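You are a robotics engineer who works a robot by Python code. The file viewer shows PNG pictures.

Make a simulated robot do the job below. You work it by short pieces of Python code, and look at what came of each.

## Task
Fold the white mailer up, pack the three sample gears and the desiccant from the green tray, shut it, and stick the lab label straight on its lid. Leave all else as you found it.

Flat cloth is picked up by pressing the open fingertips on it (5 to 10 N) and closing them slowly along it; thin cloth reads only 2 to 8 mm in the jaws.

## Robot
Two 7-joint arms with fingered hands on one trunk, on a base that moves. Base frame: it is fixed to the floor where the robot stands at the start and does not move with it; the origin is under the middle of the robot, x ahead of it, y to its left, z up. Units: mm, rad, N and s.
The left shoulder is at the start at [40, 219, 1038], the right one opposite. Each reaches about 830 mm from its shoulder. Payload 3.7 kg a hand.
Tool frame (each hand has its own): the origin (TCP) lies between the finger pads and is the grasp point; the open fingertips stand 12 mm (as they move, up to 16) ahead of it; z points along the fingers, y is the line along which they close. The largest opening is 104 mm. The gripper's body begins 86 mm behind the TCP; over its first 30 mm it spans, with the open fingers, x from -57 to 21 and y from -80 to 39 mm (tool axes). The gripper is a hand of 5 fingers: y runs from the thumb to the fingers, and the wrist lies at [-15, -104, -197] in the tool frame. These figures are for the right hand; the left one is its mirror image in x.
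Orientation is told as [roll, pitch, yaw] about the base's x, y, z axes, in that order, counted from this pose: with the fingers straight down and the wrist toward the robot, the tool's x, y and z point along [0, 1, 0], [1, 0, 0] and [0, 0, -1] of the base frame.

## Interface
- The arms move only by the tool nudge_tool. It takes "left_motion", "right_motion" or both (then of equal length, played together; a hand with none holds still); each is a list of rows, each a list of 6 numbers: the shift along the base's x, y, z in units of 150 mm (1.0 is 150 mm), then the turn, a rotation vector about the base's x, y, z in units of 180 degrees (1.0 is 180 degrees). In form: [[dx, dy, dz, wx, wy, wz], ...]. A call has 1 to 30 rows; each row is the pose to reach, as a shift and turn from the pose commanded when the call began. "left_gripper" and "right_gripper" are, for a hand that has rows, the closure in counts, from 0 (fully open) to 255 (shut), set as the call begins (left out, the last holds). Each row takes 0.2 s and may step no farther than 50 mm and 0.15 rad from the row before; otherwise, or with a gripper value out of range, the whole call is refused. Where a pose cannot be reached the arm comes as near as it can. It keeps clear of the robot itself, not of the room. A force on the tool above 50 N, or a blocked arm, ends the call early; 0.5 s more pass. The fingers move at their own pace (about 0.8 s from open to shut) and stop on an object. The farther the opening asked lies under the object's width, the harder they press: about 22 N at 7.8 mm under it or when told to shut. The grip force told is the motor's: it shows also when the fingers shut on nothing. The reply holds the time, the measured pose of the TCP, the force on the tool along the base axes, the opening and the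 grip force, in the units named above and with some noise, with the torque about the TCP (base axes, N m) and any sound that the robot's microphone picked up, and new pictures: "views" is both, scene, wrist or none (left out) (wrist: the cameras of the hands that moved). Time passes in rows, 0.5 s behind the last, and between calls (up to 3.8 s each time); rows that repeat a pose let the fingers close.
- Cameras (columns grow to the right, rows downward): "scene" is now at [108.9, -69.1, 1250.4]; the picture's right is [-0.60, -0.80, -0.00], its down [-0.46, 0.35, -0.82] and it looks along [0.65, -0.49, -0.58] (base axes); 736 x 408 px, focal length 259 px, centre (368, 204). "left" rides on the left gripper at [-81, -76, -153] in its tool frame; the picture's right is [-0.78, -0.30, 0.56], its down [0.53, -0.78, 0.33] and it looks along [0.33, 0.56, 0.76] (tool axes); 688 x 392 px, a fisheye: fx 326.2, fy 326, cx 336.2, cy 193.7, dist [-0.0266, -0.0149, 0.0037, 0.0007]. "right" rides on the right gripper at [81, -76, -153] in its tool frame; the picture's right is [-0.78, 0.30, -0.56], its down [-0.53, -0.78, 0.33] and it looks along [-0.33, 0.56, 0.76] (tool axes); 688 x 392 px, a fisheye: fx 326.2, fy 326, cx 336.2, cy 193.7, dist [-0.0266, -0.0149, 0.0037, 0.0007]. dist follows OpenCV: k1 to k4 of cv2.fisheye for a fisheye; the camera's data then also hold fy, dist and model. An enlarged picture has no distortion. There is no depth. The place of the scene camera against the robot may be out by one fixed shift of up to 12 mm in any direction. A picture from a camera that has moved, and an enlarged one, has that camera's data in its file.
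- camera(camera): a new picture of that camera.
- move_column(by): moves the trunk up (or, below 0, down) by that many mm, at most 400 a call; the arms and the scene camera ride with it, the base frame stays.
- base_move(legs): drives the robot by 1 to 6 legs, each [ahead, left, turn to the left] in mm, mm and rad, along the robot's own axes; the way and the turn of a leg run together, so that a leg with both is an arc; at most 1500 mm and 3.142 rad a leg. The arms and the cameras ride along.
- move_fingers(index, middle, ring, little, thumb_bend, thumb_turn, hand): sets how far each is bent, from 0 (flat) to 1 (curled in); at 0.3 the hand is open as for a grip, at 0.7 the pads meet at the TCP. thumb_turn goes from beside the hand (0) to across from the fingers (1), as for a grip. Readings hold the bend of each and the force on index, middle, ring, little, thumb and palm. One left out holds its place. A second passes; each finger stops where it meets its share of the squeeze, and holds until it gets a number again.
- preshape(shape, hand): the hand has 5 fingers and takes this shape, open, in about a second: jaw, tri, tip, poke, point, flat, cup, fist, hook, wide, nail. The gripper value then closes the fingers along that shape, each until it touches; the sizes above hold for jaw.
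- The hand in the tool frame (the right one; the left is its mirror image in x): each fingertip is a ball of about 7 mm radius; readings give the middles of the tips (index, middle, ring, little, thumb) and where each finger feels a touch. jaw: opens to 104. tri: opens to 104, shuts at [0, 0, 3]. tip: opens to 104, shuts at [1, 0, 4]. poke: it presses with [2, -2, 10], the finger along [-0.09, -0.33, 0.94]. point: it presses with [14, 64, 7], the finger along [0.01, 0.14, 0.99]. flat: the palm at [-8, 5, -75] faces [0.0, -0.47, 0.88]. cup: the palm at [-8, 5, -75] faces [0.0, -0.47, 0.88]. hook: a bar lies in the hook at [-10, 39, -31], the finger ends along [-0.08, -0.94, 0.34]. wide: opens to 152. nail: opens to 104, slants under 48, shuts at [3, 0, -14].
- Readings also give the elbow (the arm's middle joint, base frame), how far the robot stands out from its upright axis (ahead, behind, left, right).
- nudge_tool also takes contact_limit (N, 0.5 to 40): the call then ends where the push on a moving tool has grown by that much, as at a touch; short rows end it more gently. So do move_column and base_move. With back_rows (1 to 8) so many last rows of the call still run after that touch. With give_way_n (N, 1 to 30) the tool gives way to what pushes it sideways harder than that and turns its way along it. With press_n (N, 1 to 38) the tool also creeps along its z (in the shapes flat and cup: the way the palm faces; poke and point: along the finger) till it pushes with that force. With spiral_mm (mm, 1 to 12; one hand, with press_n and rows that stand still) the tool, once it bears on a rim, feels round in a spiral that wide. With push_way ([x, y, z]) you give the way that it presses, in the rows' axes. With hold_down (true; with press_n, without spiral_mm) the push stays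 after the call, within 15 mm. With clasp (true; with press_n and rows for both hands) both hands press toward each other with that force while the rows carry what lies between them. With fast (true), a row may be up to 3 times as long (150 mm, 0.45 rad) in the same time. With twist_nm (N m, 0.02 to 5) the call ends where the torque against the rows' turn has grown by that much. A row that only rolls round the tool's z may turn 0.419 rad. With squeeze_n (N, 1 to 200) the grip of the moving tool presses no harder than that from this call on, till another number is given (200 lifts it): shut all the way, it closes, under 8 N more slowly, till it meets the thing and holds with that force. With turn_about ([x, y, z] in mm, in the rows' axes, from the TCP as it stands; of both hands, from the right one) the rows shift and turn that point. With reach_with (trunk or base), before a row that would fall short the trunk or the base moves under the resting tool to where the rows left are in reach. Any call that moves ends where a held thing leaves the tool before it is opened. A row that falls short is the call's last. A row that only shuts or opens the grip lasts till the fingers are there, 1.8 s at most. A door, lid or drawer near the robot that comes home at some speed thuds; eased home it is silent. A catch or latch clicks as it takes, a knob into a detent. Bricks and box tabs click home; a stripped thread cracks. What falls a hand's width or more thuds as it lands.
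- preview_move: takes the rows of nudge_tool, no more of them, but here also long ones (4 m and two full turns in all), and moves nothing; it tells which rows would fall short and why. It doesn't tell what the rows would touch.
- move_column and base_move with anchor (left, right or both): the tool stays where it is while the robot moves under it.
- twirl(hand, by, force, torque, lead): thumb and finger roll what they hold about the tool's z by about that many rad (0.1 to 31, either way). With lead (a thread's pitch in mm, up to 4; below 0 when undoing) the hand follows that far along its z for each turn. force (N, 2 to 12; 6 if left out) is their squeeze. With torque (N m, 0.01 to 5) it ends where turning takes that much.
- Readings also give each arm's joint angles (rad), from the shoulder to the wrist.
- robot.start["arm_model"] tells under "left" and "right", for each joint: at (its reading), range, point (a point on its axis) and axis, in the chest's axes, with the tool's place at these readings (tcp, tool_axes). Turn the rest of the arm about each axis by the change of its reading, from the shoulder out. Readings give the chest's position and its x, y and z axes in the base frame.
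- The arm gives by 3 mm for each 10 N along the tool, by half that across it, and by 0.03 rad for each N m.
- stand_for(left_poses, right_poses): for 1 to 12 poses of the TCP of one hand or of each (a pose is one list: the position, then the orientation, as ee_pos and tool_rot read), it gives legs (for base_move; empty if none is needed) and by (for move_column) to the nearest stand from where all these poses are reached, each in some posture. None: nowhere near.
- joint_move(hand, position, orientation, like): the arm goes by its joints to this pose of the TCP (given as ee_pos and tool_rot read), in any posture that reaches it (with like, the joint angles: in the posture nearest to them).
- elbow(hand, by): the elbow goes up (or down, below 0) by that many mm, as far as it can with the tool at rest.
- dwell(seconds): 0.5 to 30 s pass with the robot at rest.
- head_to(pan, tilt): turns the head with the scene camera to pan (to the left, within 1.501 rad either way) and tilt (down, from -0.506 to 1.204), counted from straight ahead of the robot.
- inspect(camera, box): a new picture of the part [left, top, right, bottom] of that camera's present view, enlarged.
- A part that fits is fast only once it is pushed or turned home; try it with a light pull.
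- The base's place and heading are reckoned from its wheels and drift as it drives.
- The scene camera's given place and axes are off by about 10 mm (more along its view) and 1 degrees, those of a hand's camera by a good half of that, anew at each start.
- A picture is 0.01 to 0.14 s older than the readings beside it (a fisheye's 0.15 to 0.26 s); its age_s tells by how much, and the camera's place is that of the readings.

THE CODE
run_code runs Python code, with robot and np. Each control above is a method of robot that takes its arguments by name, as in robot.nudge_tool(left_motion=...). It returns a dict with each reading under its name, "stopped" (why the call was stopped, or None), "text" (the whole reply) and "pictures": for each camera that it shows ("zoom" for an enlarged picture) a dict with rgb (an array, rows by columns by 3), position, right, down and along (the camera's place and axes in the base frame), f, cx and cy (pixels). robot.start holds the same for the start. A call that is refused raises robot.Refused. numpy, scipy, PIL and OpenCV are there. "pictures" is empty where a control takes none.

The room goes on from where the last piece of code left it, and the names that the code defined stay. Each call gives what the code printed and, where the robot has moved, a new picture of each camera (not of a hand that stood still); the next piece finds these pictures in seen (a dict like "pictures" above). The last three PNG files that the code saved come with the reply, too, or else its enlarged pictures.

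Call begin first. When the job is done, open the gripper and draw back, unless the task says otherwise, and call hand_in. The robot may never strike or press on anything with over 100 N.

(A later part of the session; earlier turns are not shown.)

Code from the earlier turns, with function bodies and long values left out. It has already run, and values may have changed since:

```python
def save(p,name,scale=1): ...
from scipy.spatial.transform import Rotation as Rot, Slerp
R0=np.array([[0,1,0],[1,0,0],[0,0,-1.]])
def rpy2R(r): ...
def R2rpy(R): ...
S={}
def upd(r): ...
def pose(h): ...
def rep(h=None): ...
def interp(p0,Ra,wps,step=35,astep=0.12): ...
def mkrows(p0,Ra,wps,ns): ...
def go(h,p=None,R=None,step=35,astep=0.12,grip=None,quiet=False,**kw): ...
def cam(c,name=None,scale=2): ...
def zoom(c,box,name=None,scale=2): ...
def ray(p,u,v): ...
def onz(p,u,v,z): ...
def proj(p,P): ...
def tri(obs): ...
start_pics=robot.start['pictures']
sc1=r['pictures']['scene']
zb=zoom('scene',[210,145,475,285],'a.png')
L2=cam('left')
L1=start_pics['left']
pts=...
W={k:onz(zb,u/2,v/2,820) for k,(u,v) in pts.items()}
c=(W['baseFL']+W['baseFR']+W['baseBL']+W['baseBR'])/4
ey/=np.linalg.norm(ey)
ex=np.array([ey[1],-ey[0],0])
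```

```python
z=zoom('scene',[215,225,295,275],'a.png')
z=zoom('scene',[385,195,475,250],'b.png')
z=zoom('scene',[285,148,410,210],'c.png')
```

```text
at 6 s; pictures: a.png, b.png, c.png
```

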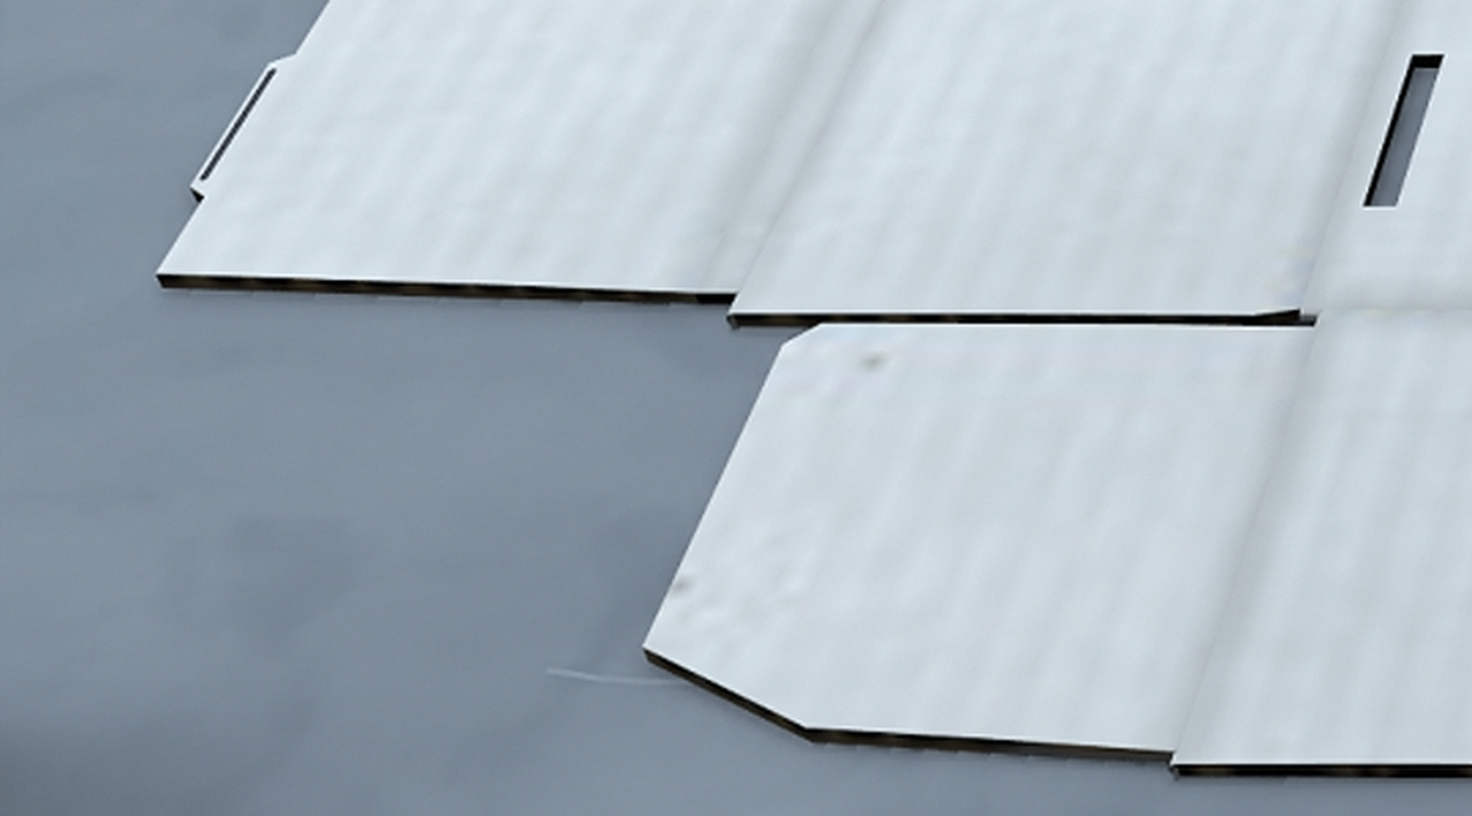

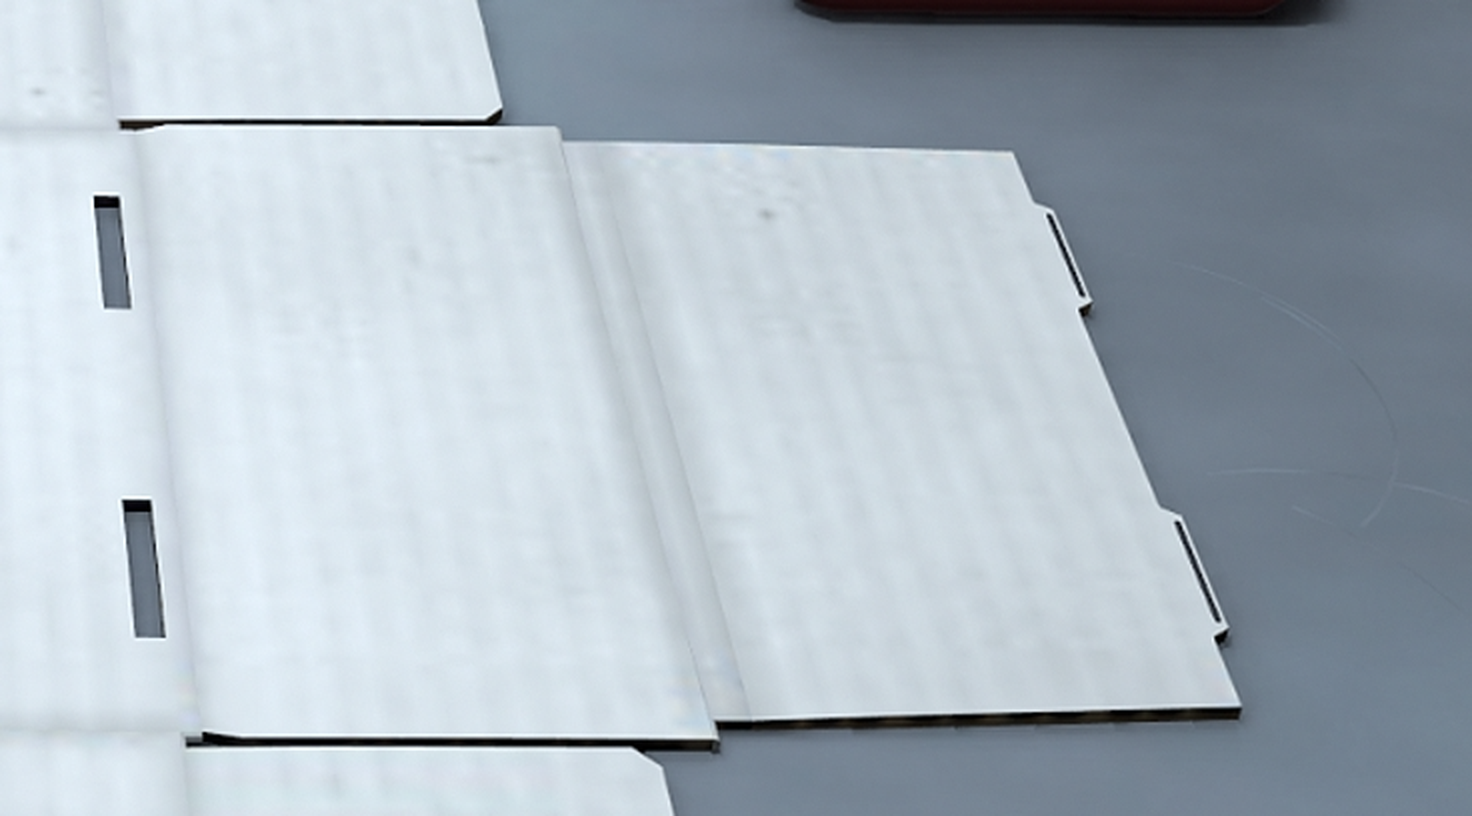

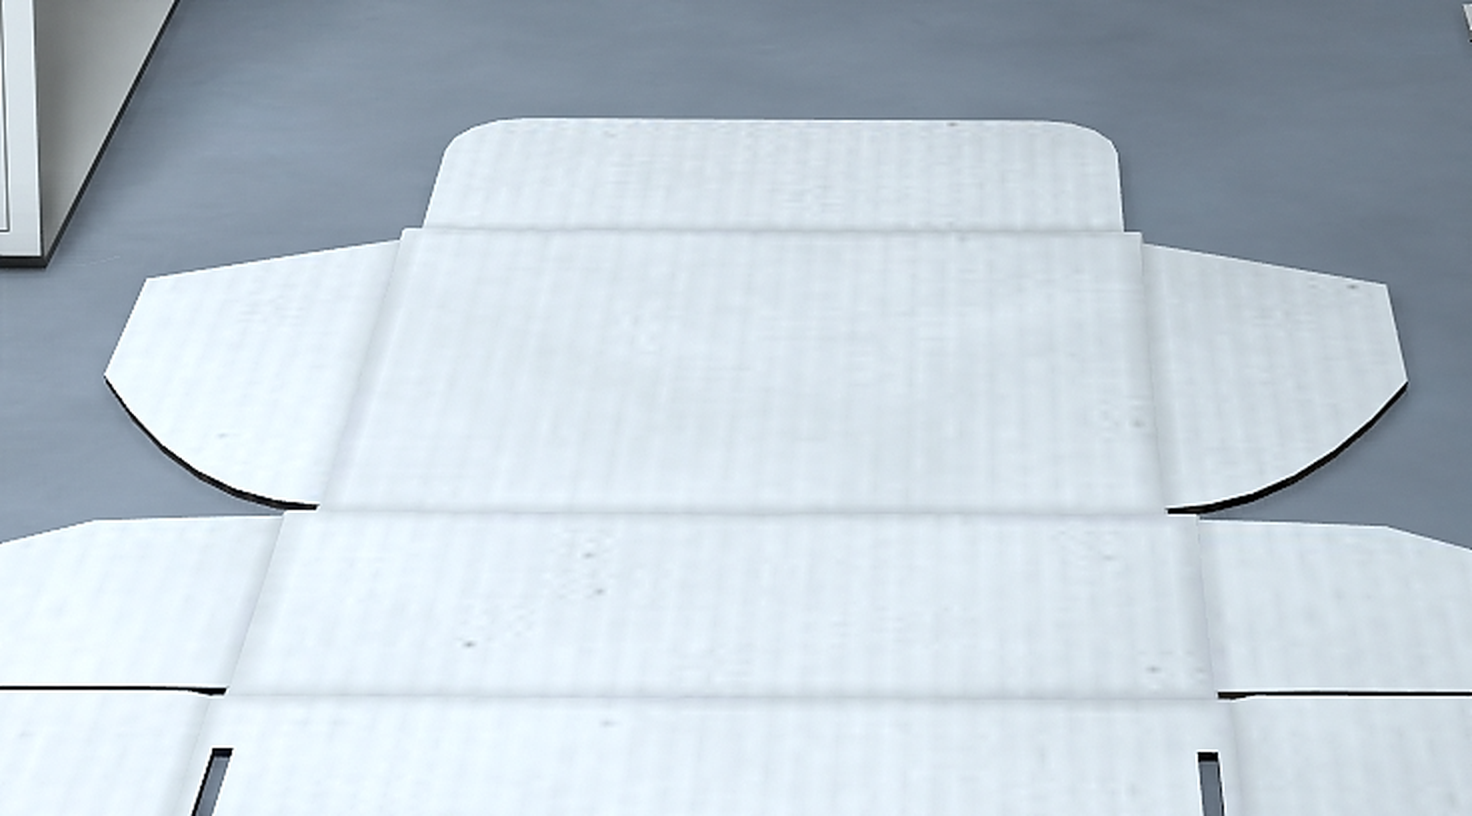

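```python
r=upd(robot.head_to(pan=0.1,tilt=1.2)); save(r['pictures']['scene'],'a.png',2); scd=r['pictures']['scene']
r=upd(robot.head_to(pan=1.2,tilt=0.7)); save(r['pictures']['scene'],'b.png',1.5)
r=upd(robot.head_to(pan=-1.2,tilt=0.7)); save(r['pictures']['scene'],'c.png',1.5); scr=r['pictures']['scene']
```

```text
at 12 s; pictures: scene, a.png, b.png, c.png
```

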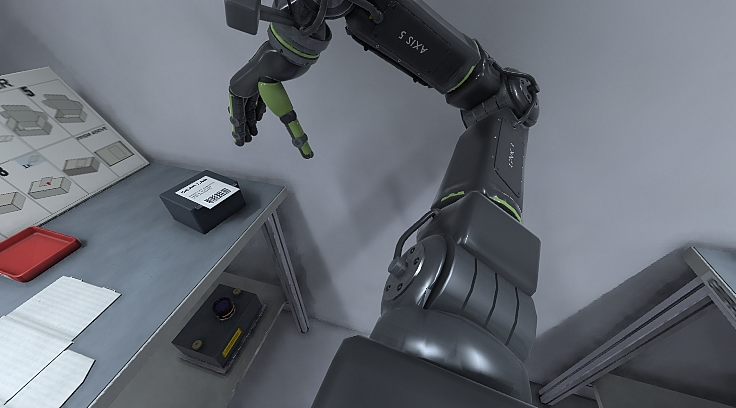

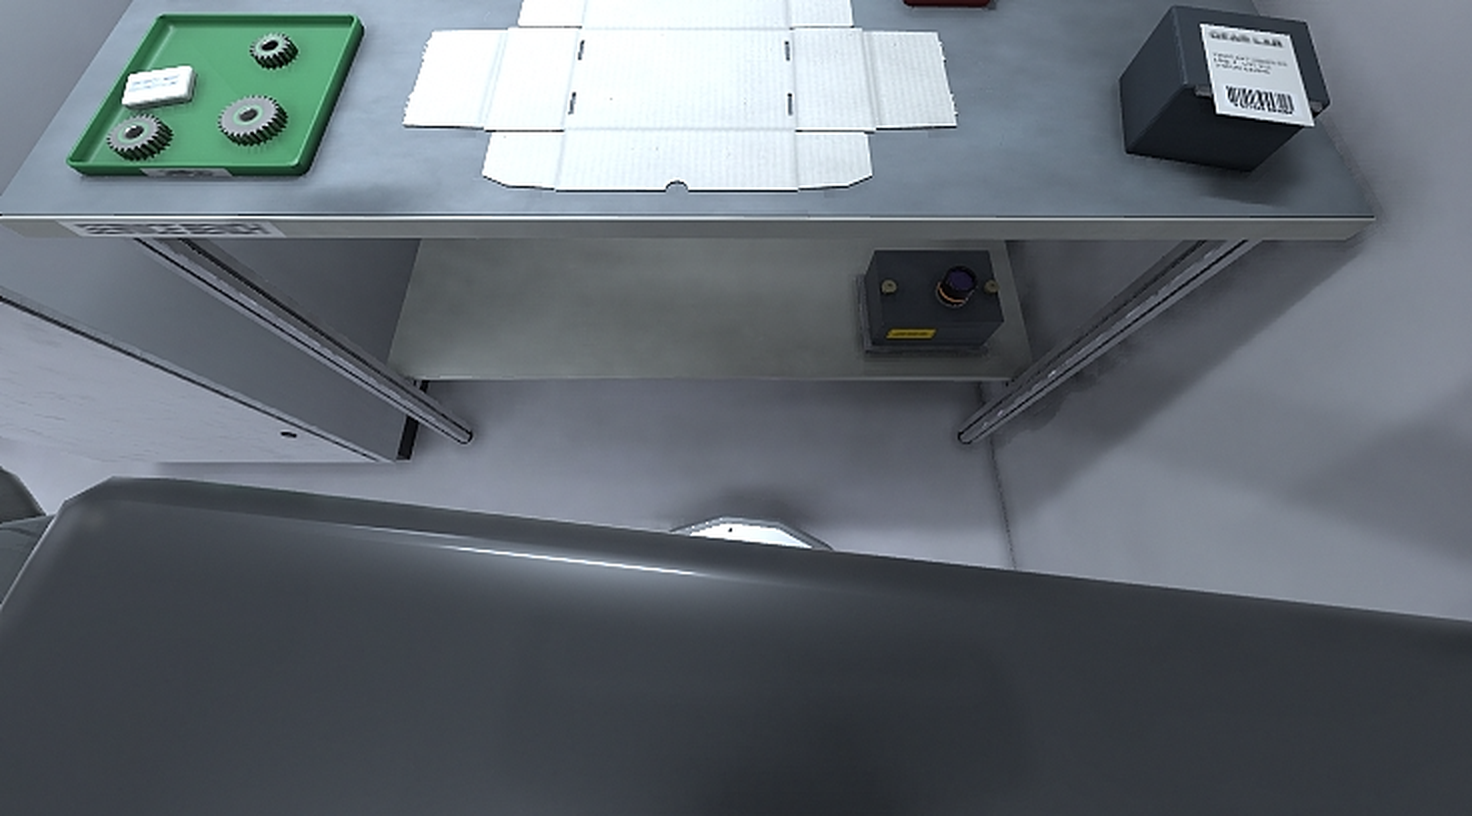

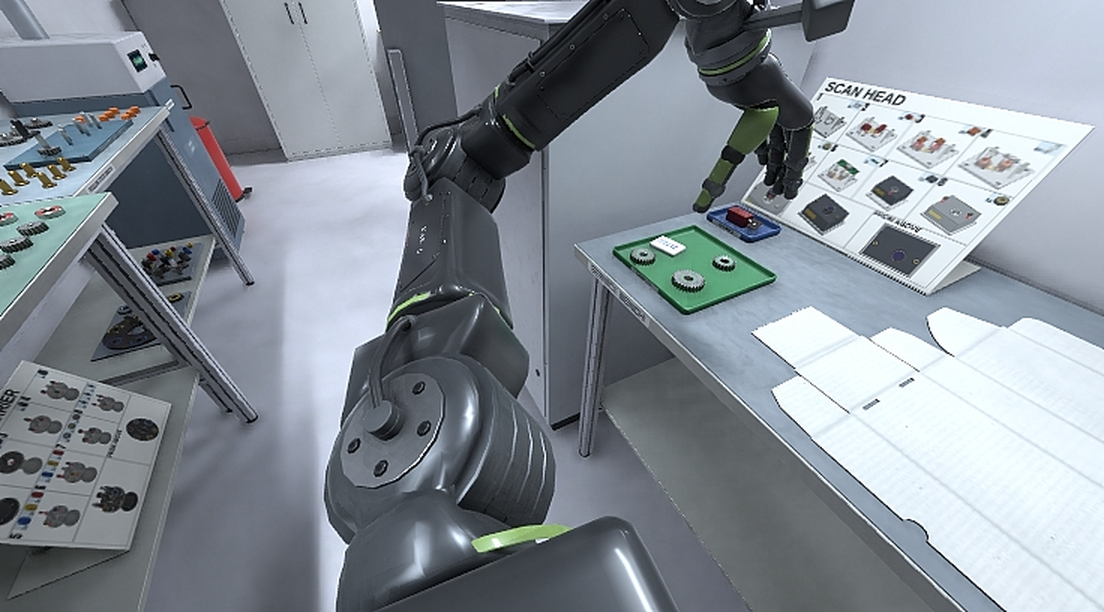

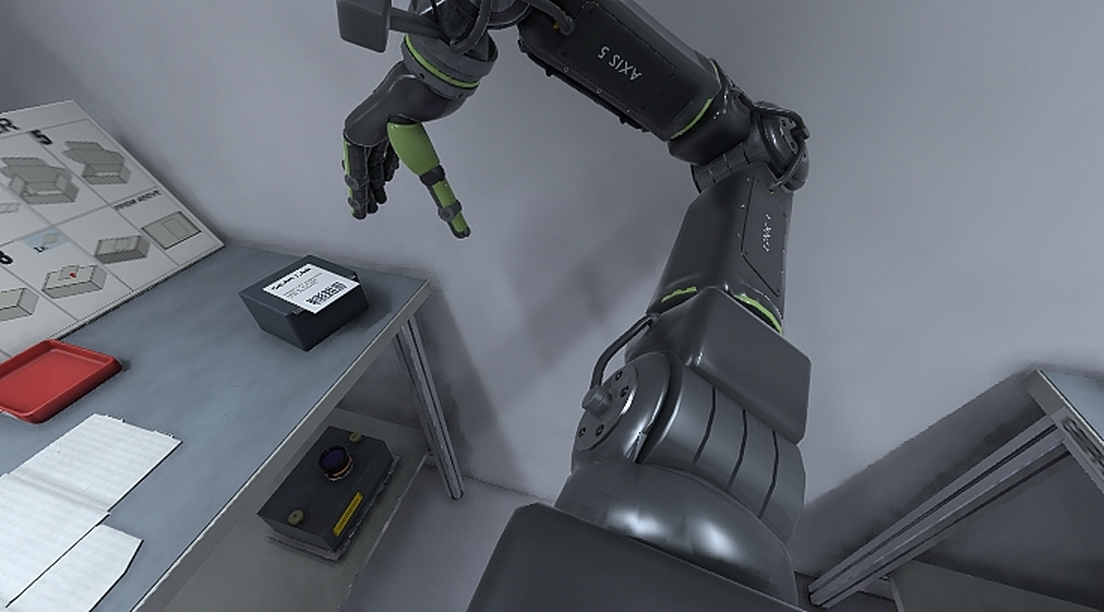

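```python
def bf(q): return np.array([(q-c)@ex,(q-c)@ey,q[2]]).round(0)
for n,(u,v,z) in {'wall1':(992,450,0),'wall2':(1014,567,0),'cab':(405,460,0),'cab2':(160,462,0),'legL':(466,440,0),'legR':(965,440,0),'base':(735,518,200),'base2':(735,518,300),'shelf':(700,379,250),'edge':(700,215,820)}.items():
    q=onz(scd,u/2,v/2,z);print(n,q.round(0),bf(q))
print(robot.preshape(shape='nail',hand='right')['text'])
```

```text
wall1 [ 502. -570.    0.] [-165. -675.    0.]
wall2 [ 234. -597.    0.] [-434. -676.    0.]
cab [340. 824.   0.] [-198.  729.    0.]
cab2 [ 278. 1403.    0.] [-206. 1310.    0.]
legL [403. 694.   0.] [-147.  593.    0.]
legR [ 521. -507.    0.] [-140. -614.    0.]
base [248.  24. 200.] [-363.  -59.  200.]
base2 [231.  23. 300.] [-380.  -59.  300.]
shelf [507. 121. 250.] [-96.  12. 250.]
edge [416.  72. 820.] [-192.  -27.  820.]
clock: 13.1
left_ee_pos: [400.2, 400.9, 1062.8]
left_tool_rot: [0.0, -0.001, 0.0]
left_ft_force: [-0.2, 1.1, 0.8]
left_torque: [0.0, -0.03, -0.01]
left_width: 103.6
left_grip_force: 0.0
left_shape: jaw
left_bend: [0.3, 0.3, 0.3, 0.3, 0.3, 0.97]
left_finger forces: [0.0, 0.0, 0.0, 0.0, 0.0, 0.0]
left_fingertips: [[-6.3, 58.0, 2.4], [11.2, 59.1, 4.6], [28.6, 60.3, -0.4], [43.8, 56.6, -18.7], [-0.5, -59.1, 2.3]]
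left_joint angles: [1.974, 1.405, -1.22, 1.883, 1.567, -1.689, 0.469]
left_elbow: [102.7, 527.2, 1070.0]
right_ee_pos: [328.7, -365.1, 1060.5]
right_tool_rot: [0.0, 0.002, 0.001]
right_ft_force: [-0.7, 0.6, 0.7]
right_torque: [0.0, 0.02, 0.03]
right_width: 97.4
right_grip_force: 0.2
right_shape: nail
right_bend: [0.31, 0.9, 0.92, 0.92, 0.3, 0.97]
right_finger forces: [0.0, 0.0, 0.0, 0.0, 0.0, 0.1]
right_fingertips: [[-0.1, 57.9, 1.5], [-8.6, -3.1, -43.3], [-25.7, -7.9, -50.3], [-37.0, -9.2, -55.0], [-0.2, -59.1, 2.5]]
right_joint angles: [0.506, 1.763, 0.262, 2.135, -1.346, 1.569, -2.539]
right_elbow: [24.5, -526.8, 1102.5]
trunk travel left (down, up): [-275.0, 196.0]
robot x, y, heading: [-2.1, 0.8, -0.001]
stands out: [476.0, 411.0, 594.0, 602.0]
chest position: [-0.4, -0.0, 1036.5]
chest axes: [[1.0, 0.0, 0.0003], [0.0, 1.0, 0.0], [-0.0003, 0.0, 1.0]]
head pan, tilt: [-1.199, 0.702]
at 14 s; pictures: scene, right
```

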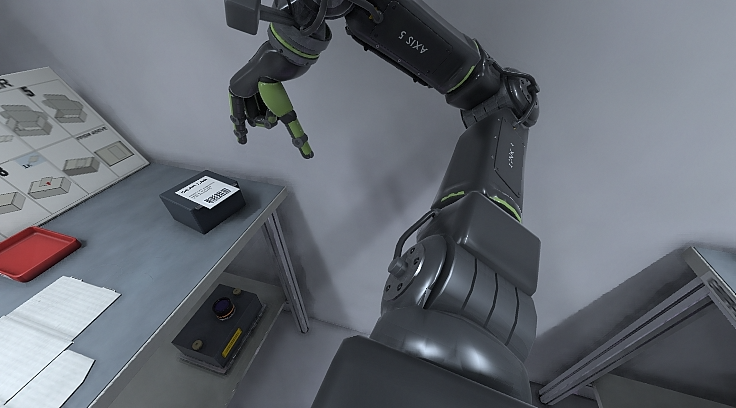

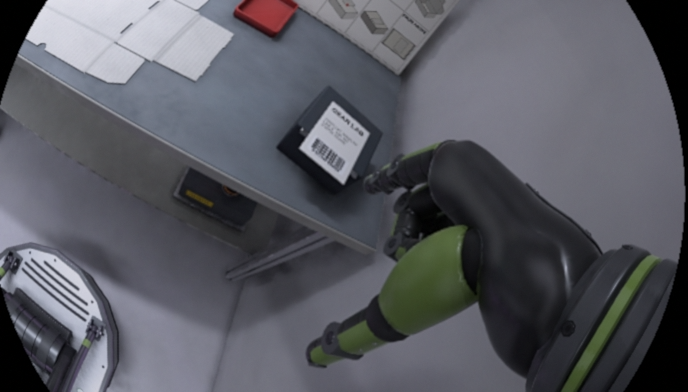

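```python
r=upd(robot.head_to(pan=0,tilt=0.8))
r=upd(robot.base_move(legs=[[0,72,0],[0,0,0.094],[85,-6,0]]))
print(S['robot x, y, heading'],S['stopped'],S['stands out']); rep()
sc2=r['pictures']['scene']; save(sc2,'a.png',2)
```

```text
[83.6, 73.6, 0.099] None [478.0, 410.0, 594.0, 602.0]
left p [444.1, 510.6, 1060.6] rot [0.003, 0.003, 0.096] F [-0.5, 1.3, -0.5] T [0.02, 0.0, -0.05] w 103.5 g 0.0 ff [0.1, 0.0, 0.1, 0.0, 0.0, 0.0]
right p [448.6, -257.0, 1060.5] rot [-0.001, 0.001, 0.097] F [-0.8, -0.3, -1.1] T [0.0, 0.0, -0.01] w 97.4 g 0.2 ff [0.1, 0.1, 0.0, 0.1, 0.0, 0.1]
at 22 s; pictures: scene, right, left, a.png
```

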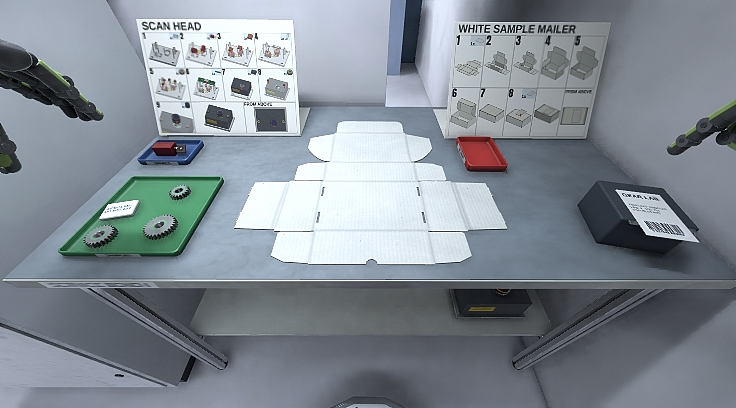

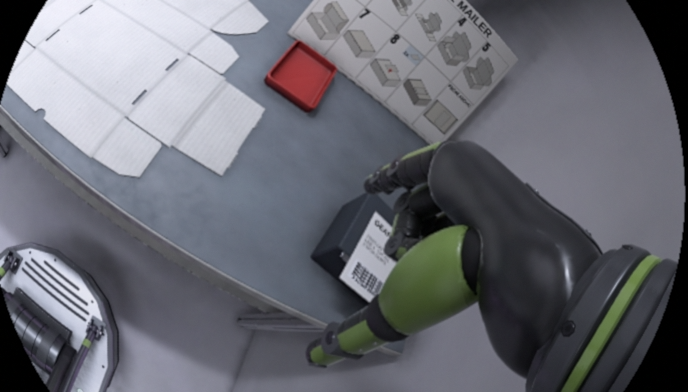

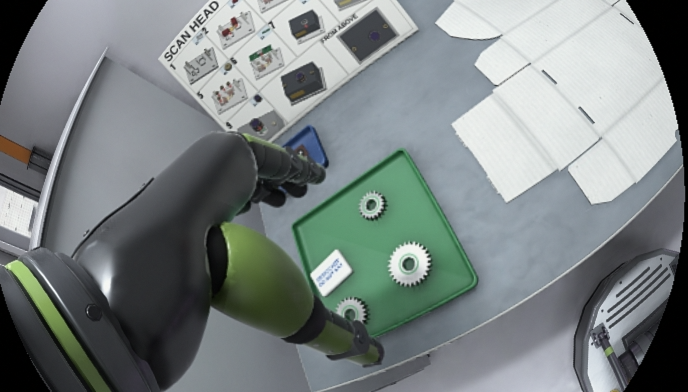

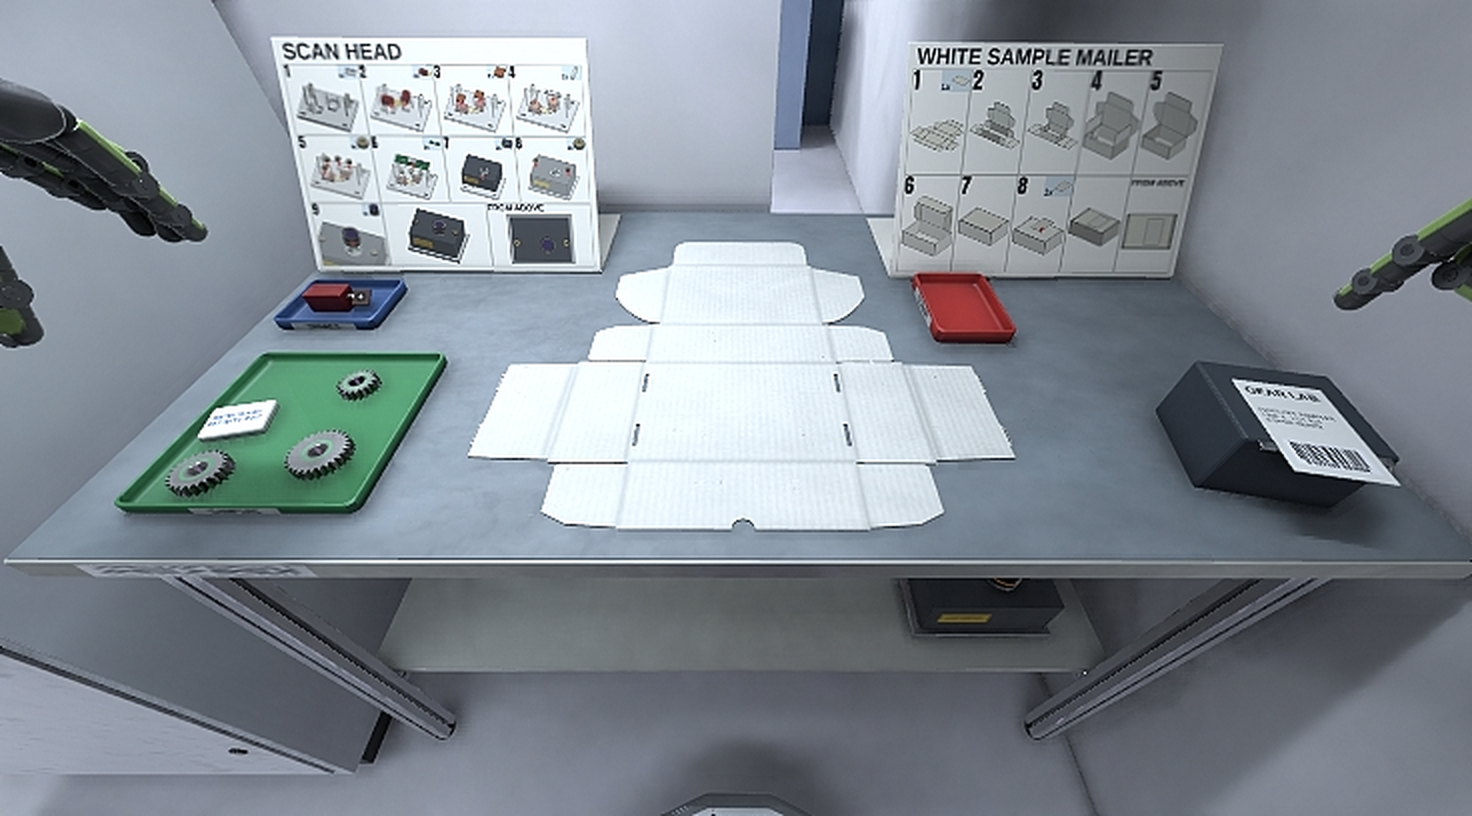

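```python
WO=np.array([604.,117,820]); WY=0.096; RW=Rot.from_euler('z',WY).as_matrix()
def toW(p): return RW.T@(np.array(p,float)-WO)
def toB(p): return RW@np.array(p,float)+WO
def Rx(a): return Rot.from_euler('x',a,degrees=True).as_matrix()
def Ry(a): return Rot.from_euler('y',a,degrees=True).as_matrix()
def Rz(a): return Rot.from_euler('z',a,degrees=True).as_matrix()
def ori(roll=0,pitch=0,yaw=0): return Rz(yaw)@Ry(pitch)@Rx(roll)@R0
def pose(h): return toW(S[h+'_ee_pos']), RW.T@rpy2R(S[h+'_tool_rot'])
def tips(h):
    p,R=pose(h); return p+np.array(S[h+'_fingertips'])@R.T
def force(h): return RW.T@np.array(S[h+'_ft_force'])
def rep(h=None):
    for hh in ([h] if h else ['left','right']):
        p,R=pose(hh); T=tips(hh)
        print(hh[0].upper(),'p',p.round(1),'rpy',np.degrees(R2rpy(R)).round(1),'F',force(hh).round(1),'idx',T[0].round(1),'thb',T[4].round(1),'w',S[hh+'_width'],'ff',S.get(hh+'_finger forces'),'elb',toW(S[hh+'_elbow']).round(0))
    if S.get('stopped'): print('STOPPED',S['stopped'])
    extra()
KNOWN=('clock','left_','right_','trunk travel','robot x','stands out','chest ','head pan')
def extra():
    for l in S['text'].split('\n'):
        if l.strip() and (not l.startswith(KNOWN) or 'touch' in l): print('  >>',l)
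CMD={}   # commanded poses (W)
def cmd(h): return CMD.get(h) or pose(h)
def rows_for(h,poses):
    p0,Ra=cmd(h)
    return [[float(x) for x in list(RW@(q-p0)/150)+list(RW@Rot.from_matrix(Q@Ra.T).as_rotvec()/np.pi)] for q,Q in poses]
def lerp(a,b,t):
    rv=Rot.from_matrix(b[1]@a[1].T).as_rotvec()
    return (a[0]+(b[0]-a[0])*t, Rot.from_rotvec(rv*t).as_matrix()@a[1])
def dens(wp,step,astep):
    """wp: dict hand-> list of (p,R), equal lengths"""
    hs=list(wp); out={h:[] for h in hs}; prev={h:cmd(h) for h in hs}
    for i in range(len(wp[hs[0]])):
        n=1
        cur={}
        for h in hs:
            p,R=wp[h][i]; p=prev[h][0] if p is None else np.array(p,float); R=prev[h][1] if R is None else R
            cur[h]=(p,R)
            n=max(n,int(np.ceil(max(np.linalg.norm(p-prev[h][0])/step,Rot.from_matrix(R@prev[h][1].T).magnitude()/astep)-1e-6)))
        for h in hs:
            out[h]+= [lerp(prev[h],cur[h],(k+1)/n) for k in range(n)]
            prev[h]=cur[h]
    return out
def run(wp,step=30,astep=0.11,lg=None,rg=None,quiet=False,**kw):
    D=dens(wp,step,astep); hs=list(D); N=len(D[hs[0]]); r=None
    for i in range(0,N,30):
        a={h+'_motion':rows_for(h,D[h][i:i+30]) for h in hs}
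        if i==0:
            if lg is not None: a['left_gripper']=lg
            if rg is not None: a['right_gripper']=rg
        r=upd(robot.nudge_tool(**a,**kw))
        for h in hs:
            want=D[h][min(i+30,N)-1]; got=pose(h)
            err=np.linalg.norm(want[0]-got[0]); ae=Rot.from_matrix(want[1]@got[1].T).magnitude()
            if r['stopped'] or 'press_n' in kw or 'give_way_n' in kw or err>8 or ae>0.06:
                if not r['stopped'] and 'press_n' not in kw: print('!! off',h,round(err,1),round(ae,3))
                CMD.pop(h,None)
            else: CMD[h]=want
        if r['stopped']: break
        if i+30<N: extra()
    if not quiet:
        rep(hs[0] if len(hs)==1 else None)
    return r
def go(h,p=None,R=None,grip=None,**kw):
    if grip is not None: kw['lg' if h=='left' else 'rg']=grip
    return run({h:[(p,R)]},**kw)
def gorel(h,d,**kw): return go(h,cmd(h)[0]+np.array(d,float),**kw)
def prev_(wp,step=100,astep=0.5):
    D=dens(wp,step,astep)
    r=robot.preview_move(**{h+'_motion':rows_for(h,D[h][:30]) for h in D}); return r['text']
def shape(h,s):
    upd(robot.preshape(shape=s,hand=h)); print(s,S[h+'_bend'],S[h+'_fingertips'])
def fingers(h,**k):
    upd(robot.move_fingers(hand=h,**k)); print(S[h+'_bend'],S[h+'_fingertips'],S[h+'_finger forces'])
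def head(pan,tilt): return upd(robot.head_to(pan=pan,tilt=tilt))['pictures']['scene']
go('right',[-130,-60,200],ori(0,0,90))
for g in [0,100,140,180,220,255]:
    go('right',grip=g,quiet=True); go('right',quiet=True); print(g,S['right_width'],S['right_bend'],S['right_fingertips'][0],S['right_fingertips'][4])
    if g in(140,255): zoom('scene',[280,100,480,260],'a%d.png'%g)
```

```text
!! off right 122.5 0.636
R p [-157.2 -178.4  216.2] rpy [ 0.   0.2 53.6] F [-0.   0.7 -0.2] idx [-122.8 -131.8  214.5] thb [-193.1 -226.8  215.2] w 97.4 ff [0.0, 0.0, 0.1, 0.0, 0.0, 0.1] elb [-346. -490.  279.]
  >> right hand out of reach, approached as far as the arm can: row 10 (row 10: joint 1, 7 at its end (1 is at the shoulder); short by 19.0 mm and 0.105 rad)
  >> right joints allow a turn about the tool's z of: [2.094, 0.0]
0 97.4 [0.31, 0.93, 0.95, 0.96, 0.3, 0.97] [-0.1, 57.9, 1.5] [0.1, -60.3, 1.2]
100 63.6 [0.48, 0.93, 0.95, 0.96, 0.39, 1.0] [0.2, 40.2, -2.7] [0.2, -40.1, -3.2]
140 46.6 [0.61, 0.93, 0.95, 0.96, 0.39, 1.0] [0.7, 30.0, -13.8] [0.6, -31.3, -13.9]
180 29.4 [0.7, 0.93, 0.95, 0.96, 0.5, 1.0] [1.6, 21.9, -13.0] [1.6, -23.4, -15.0]
220 14.2 [0.73, 0.93, 0.95, 0.96, 0.5, 1.0] [3.3, 14.0, -12.6] [3.1, -16.0, -15.5]
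255 0.0 [0.77, 1.0, 1.0, 1.0, 0.5, 1.0] [5.2, 2.3, -13.8] [2.5, -6.7, -16.2]
at 37 s; pictures: scene, right, a140.png, a255.png
```

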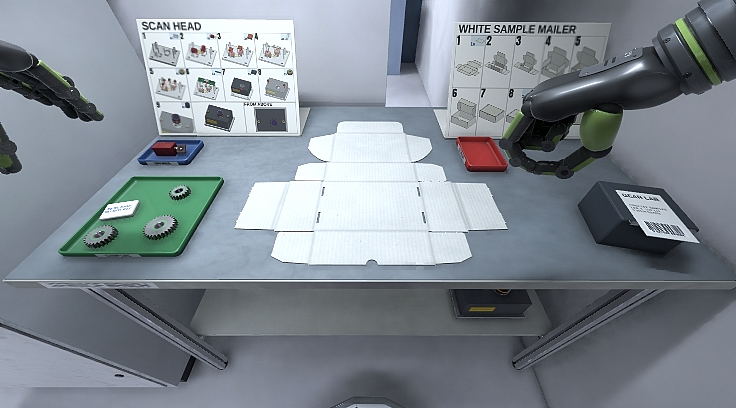

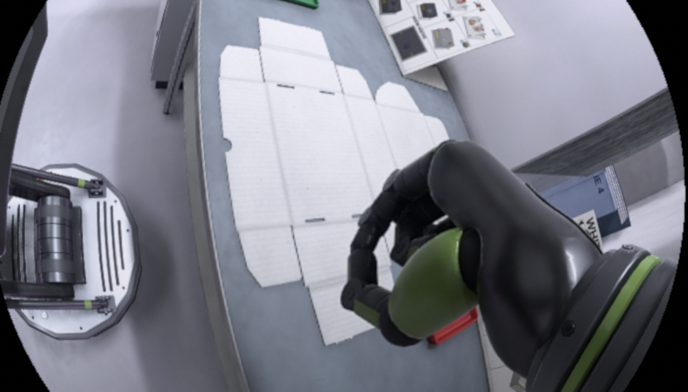

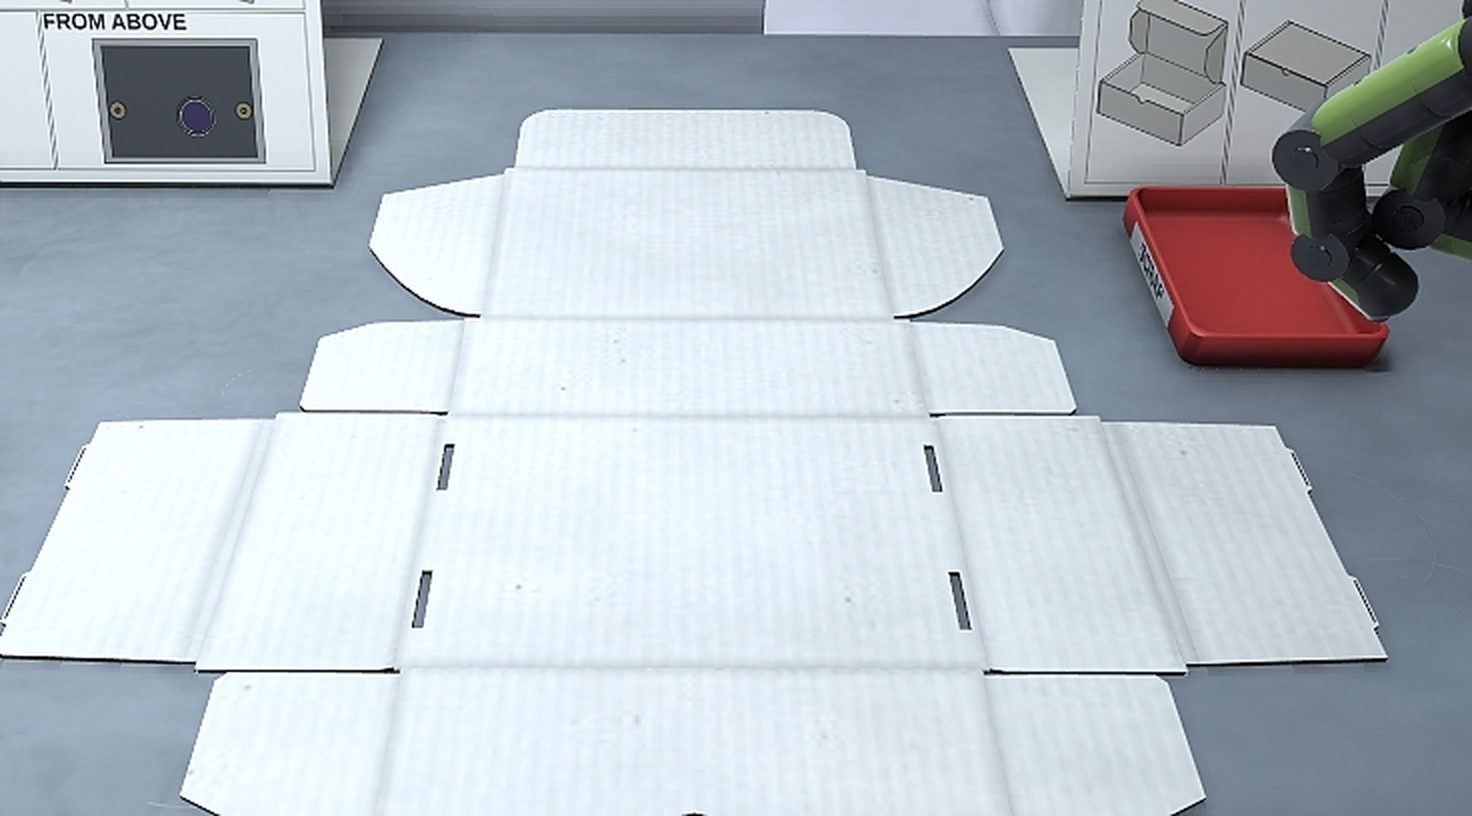

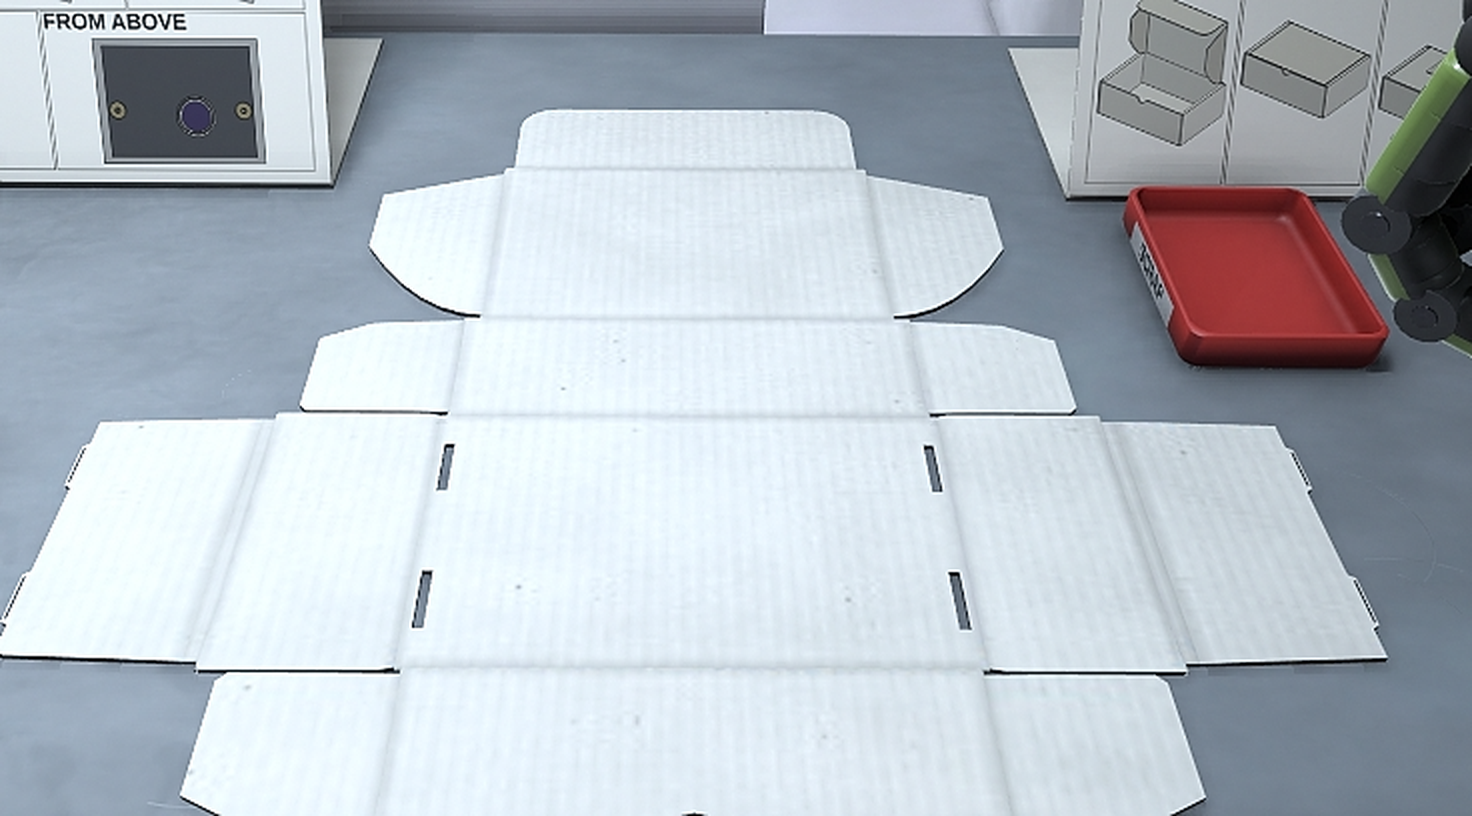

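```python
AM=robot.start['arm_model']
def skew(a): return np.array([[0,-a[2],a[1]],[a[2],0,-a[0]],[-a[1],a[0],0]])
_A={h:dict(ax=[np.array(a)/np.linalg.norm(a) for a in AM[h]['axis']],pt=[np.array(p) for p in AM[h]['point']],at=np.array(AM[h]['at']),rng=np.array(AM[h]['range']),tcp=np.array(AM[h]['tcp']),TR=np.array(AM[h]['tool_axes']).T) for h in AM}
for h in _A:
    U,_,Vt=np.linalg.svd(_A[h]['TR']);_A[h]['TR']=U@Vt;_A[h]['K']=[skew(a) for a in _A[h]['ax']]
def chest(dz=0,dx=0):
    return toW(S['chest position'])+np.array([dx,0,dz]), RW.T@np.array(S['chest axes']).T
def fk(h,q,ch=None):
    A=_A[h]; t,R=ch or chest(); P=[];X=[]
    for i in range(7):
        P.append(R@A['pt'][i]+t);X.append(R@A['ax'][i])
        d=q[i]-A['at'][i];K=A['K'][i];Ri=np.eye(3)+np.sin(d)*K+(1-np.cos(d))*K@K
        t=t+R@(A['pt'][i]-Ri@A['pt'][i]);R=R@Ri
    return R@A['tcp']+t,R@A['TR'],np.array(P),np.array(X)
def ik(h,p,R,q0,ch=None,it=80,center=0.0):
    A=_A[h];q=np.array(q0,float);lo,hi=A['rng'][:,0]+0.03,A['rng'][:,1]-0.03;ch=ch or chest()
    for k in range(it):
        pp,RR,P,X=fk(h,q,ch)
        e=np.r_[(p-pp)/300,Rot.from_matrix(R@RR.T).as_rotvec()]
        if np.linalg.norm(e)<1e-3 and (center==0 or k>25): break
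        J=np.vstack([np.cross(X,pp-P).T/300,X.T])
        Ji=J.T@np.linalg.inv(J@J.T+1e-3*np.eye(6))
        dq=Ji@e
        if center and k<25:
            u=(q-(lo+hi)/2)/((hi-lo)/2); dq+=(np.eye(7)-Ji@J)@(-center*u**5)
        m=np.abs(dq).max()
        if m>0.3:dq*=0.3/m
        q=np.clip(q+dq,lo,hi)
    return q,np.linalg.norm(e)
def margin(h,q): r=_A[h]['rng'];return np.minimum(q-r[:,0],r[:,1]-q)
rng_=np.random.default_rng(0)
def sols(h,p,R,n=30,ch=None):
    out=[];r=_A[h]['rng']
    for i in range(n):
        q,e=ik(h,np.array(p,float),R,rng_.uniform(r[:,0],r[:,1]),ch,center=0.5)
        if e<2e-3 and not any(np.abs(q-o).max()<0.35 for o in out): out.append(q)
    out.sort(key=lambda q:-margin(h,q).min())
    return out
def showsols(h,p,R,n=30,ch=None):
    o=sols(h,p,R,n,ch)
    for q in o: print(q.round(2),'m',margin(h,q).min().round(2),'elb',fk(h,q,ch)[2][3].round(0))
    return o
for h in('left','right'):
    q=S[h+'_joint angles'];f=fk(h,q);print(q,f[0],pose(h)[0],Rot.from_matrix(f[1]@pose(h)[1].T).magnitude());print(f[2].round(0))
print(chest())
for yaw in(0,45,90):
    print('R',yaw);showsols('right',[-50,-100,30],ori(0,0,yaw))
    print('L',-yaw);showsols('left',[-50,100,30],ori(0,0,-yaw))
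```

```text
[1.972, 1.407, -1.22, 1.883, 1.566, -1.688, 0.468] [-123.073  410.654  241.913] [-122.156  407.988  241.7  ] 0.004893855968028888
[[-483.  160.  217.]
 [-483.  228.  217.]
 [-469.  322.  223.]
 [-422.  538.  250.]
 [-355.  515.  314.]
 [-227.  426.  439.]
 [-194.  426.  395.]]
[-1.157, 1.998, 1.82, 2.082, -1.159, 1.372, -3.012] [-158.31 -176.44  218.17] [-157.646 -178.612  216.4  ] 0.001831189946844669
[[-482. -142.  218.]
 [-482. -210.  218.]
 [-446. -297.  234.]
 [-347. -490.  284.]
 [-293. -427.  332.]
 [-207. -269.  416.]
 [-188. -242.  372.]]
(array([-521.856,    6.752,  217.2  ]), array([[ 1.   , -0.002,  0.   ],
       [ 0.002,  1.   ,  0.001],
       [-0.   , -0.001,  1.   ]]))
R 0
[ 1.68  0.7  -1.66  2.09  0.99 -1.41  1.46] m 0.42 elb [-228. -399.  244.]
[ 1.66  0.7  -1.64  2.09 -2.16  1.42 -1.69] m 0.42 elb [-228. -399.  240.]
[ 0.94  0.46 -0.78  2.09  0.57 -1.92  0.96] m 0.09 elb [-240. -339.   58.]
L 0
[ 1.63  0.64 -1.6   2.06 -2.17  1.47 -1.68] m 0.45 elb [-217.  402.  231.]
[ 1.73  0.63 -1.72  2.07  1.01 -1.4   1.51] m 0.45 elb [-218.  400.  256.]
R 45
[ 1.59  0.86 -1.56  1.97  1.36 -0.98  0.4 ] m 0.54 elb [-261. -438.  223.]
[ 1.18  0.79 -1.05  1.97  1.22 -1.27  0.3 ] m 0.54 elb [-260. -423.  139.]
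[ 1.69  0.86 -1.68  1.97 -1.76  0.91 -2.73] m 0.27 elb [-261. -437.  242.]
[-0.94  2.46  0.79  1.98  1.6  -0.47  0.47] m 0.11 elb [-267. -398.  357.]
[-0.94  2.47  0.78  1.98 -1.53  0.47 -2.68] m 0.1 elb [-267. -397.  359.]
[ 0.69  0.16 -0.2   1.98 -2.46  1.95  2.97] m 0.03 elb [-268. -256.  -12.]
L -45
[ 1.35  0.78 -1.26  1.96  1.25 -1.17  0.39] m 0.55 elb [-249.  438.  170.]
[ 1.66  0.81 -1.65  1.96 -1.79  0.94 -2.68] m 0.32 elb [-250.  444.  237.]
[ 0.81  0.4  -0.5   1.96  0.9  -1.72  0.09] m 0.28 elb [-256.  343.   26.]
[ 1.36  0.78 -1.27  1.96 -1.89  1.16 -2.75] m 0.25 elb [-249.  439.  173.]
[-0.97  2.5   0.83  1.96  1.56 -0.5   0.54] m 0.06 elb [-258.  406.  355.]
[ 0.69  0.1  -0.23  1.96 -2.52  1.96  2.97] m 0.03 elb [-266.  255.  -13.]
R 90
[ 1.49  0.76 -1.42  1.63 -1.19  1.18  2.37] m 0.63 elb [-239. -414.  201.]
[ 1.2   0.68 -1.    1.63  1.72 -1.41 -0.7 ] m 0.59 elb [-238. -396.  136.]
[-1.12  2.48  0.94  1.63  2.53 -0.82 -1.1 ] m 0.03 elb [-242. -390.  321.]
L -90
[ 1.34  0.68 -1.2   1.63  1.8  -1.29 -0.69] m 0.71 elb [-231.  414.  164.]
[ 1.75  0.7  -1.8   1.63 -0.97  0.98  2.29] m 0.71 elb [-232.  419.  259.]
[ 1.21  0.63 -1.01  1.63 -1.45  1.42  2.47] m 0.53 elb [-230.  402.  133.]
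[-1.12  2.54  0.94  1.63  2.54 -0.8  -1.07] m 0.03 elb [-235.  396.  323.]
at 37 s; pictures: none, as the robot has not moved
```

```python
QH=np.array([1.5,0.85,-1.45,1.97,1.35,-1.05,0.4])
def jmove(h,p,R,like=None):
    q,e=ik(h,np.array(p,float),R,QH if like is None else like,center=0.5)
    print('jmove q',q.round(2),round(e,4))
    upd(robot.joint_move(hand=h,position=[float(x) for x in toB(p)],orientation=[float(x) for x in R2rpy(RW@R)],like=[float(x) for x in q]))
    CMD.pop(h,None); rep(h); print(S[h+'_joint angles'])
go('right',[-140,-200,260],ori(0,0,40),grip=140)
try: jmove('right',[-80,-150,220],ori(0,0,45))
except robot.Refused as e: print('refused',e)
```

```text
R p [-141.5 -200.4  261.1] rpy [-0.1  0.  40.1] F [ 0.3 -0.5 -0.5] idx [-119.6 -179.3  275.1] thb [-165.6 -218.9  274.8] w 44.6 ff [0.0, 0.0, 0.0, 0.0, 0.0, 0.2] elb [-361. -486.  317.]
  >> right joints allow a turn about the tool's z of: [1.745, -0.175]
jmove q [ 1.88  0.93 -1.27  1.87  1.78 -1.39  0.25] 0.0
R p [ -79.9 -149.7  219.2] rpy [-0.   0.2 45. ] F [-0.2  0.2 -1.2] idx [ -59.9 -126.8  233.1] thb [-102.4 -170.2  233. ] w 44.5 ff [0.0, 0.0, 0.0, 0.0, 0.0, 0.0] elb [-284. -451.  277.]
[1.841, 0.918, -1.225, 1.874, 1.756, -1.421, 0.262]
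at 45 s; pictures: scene, right
```

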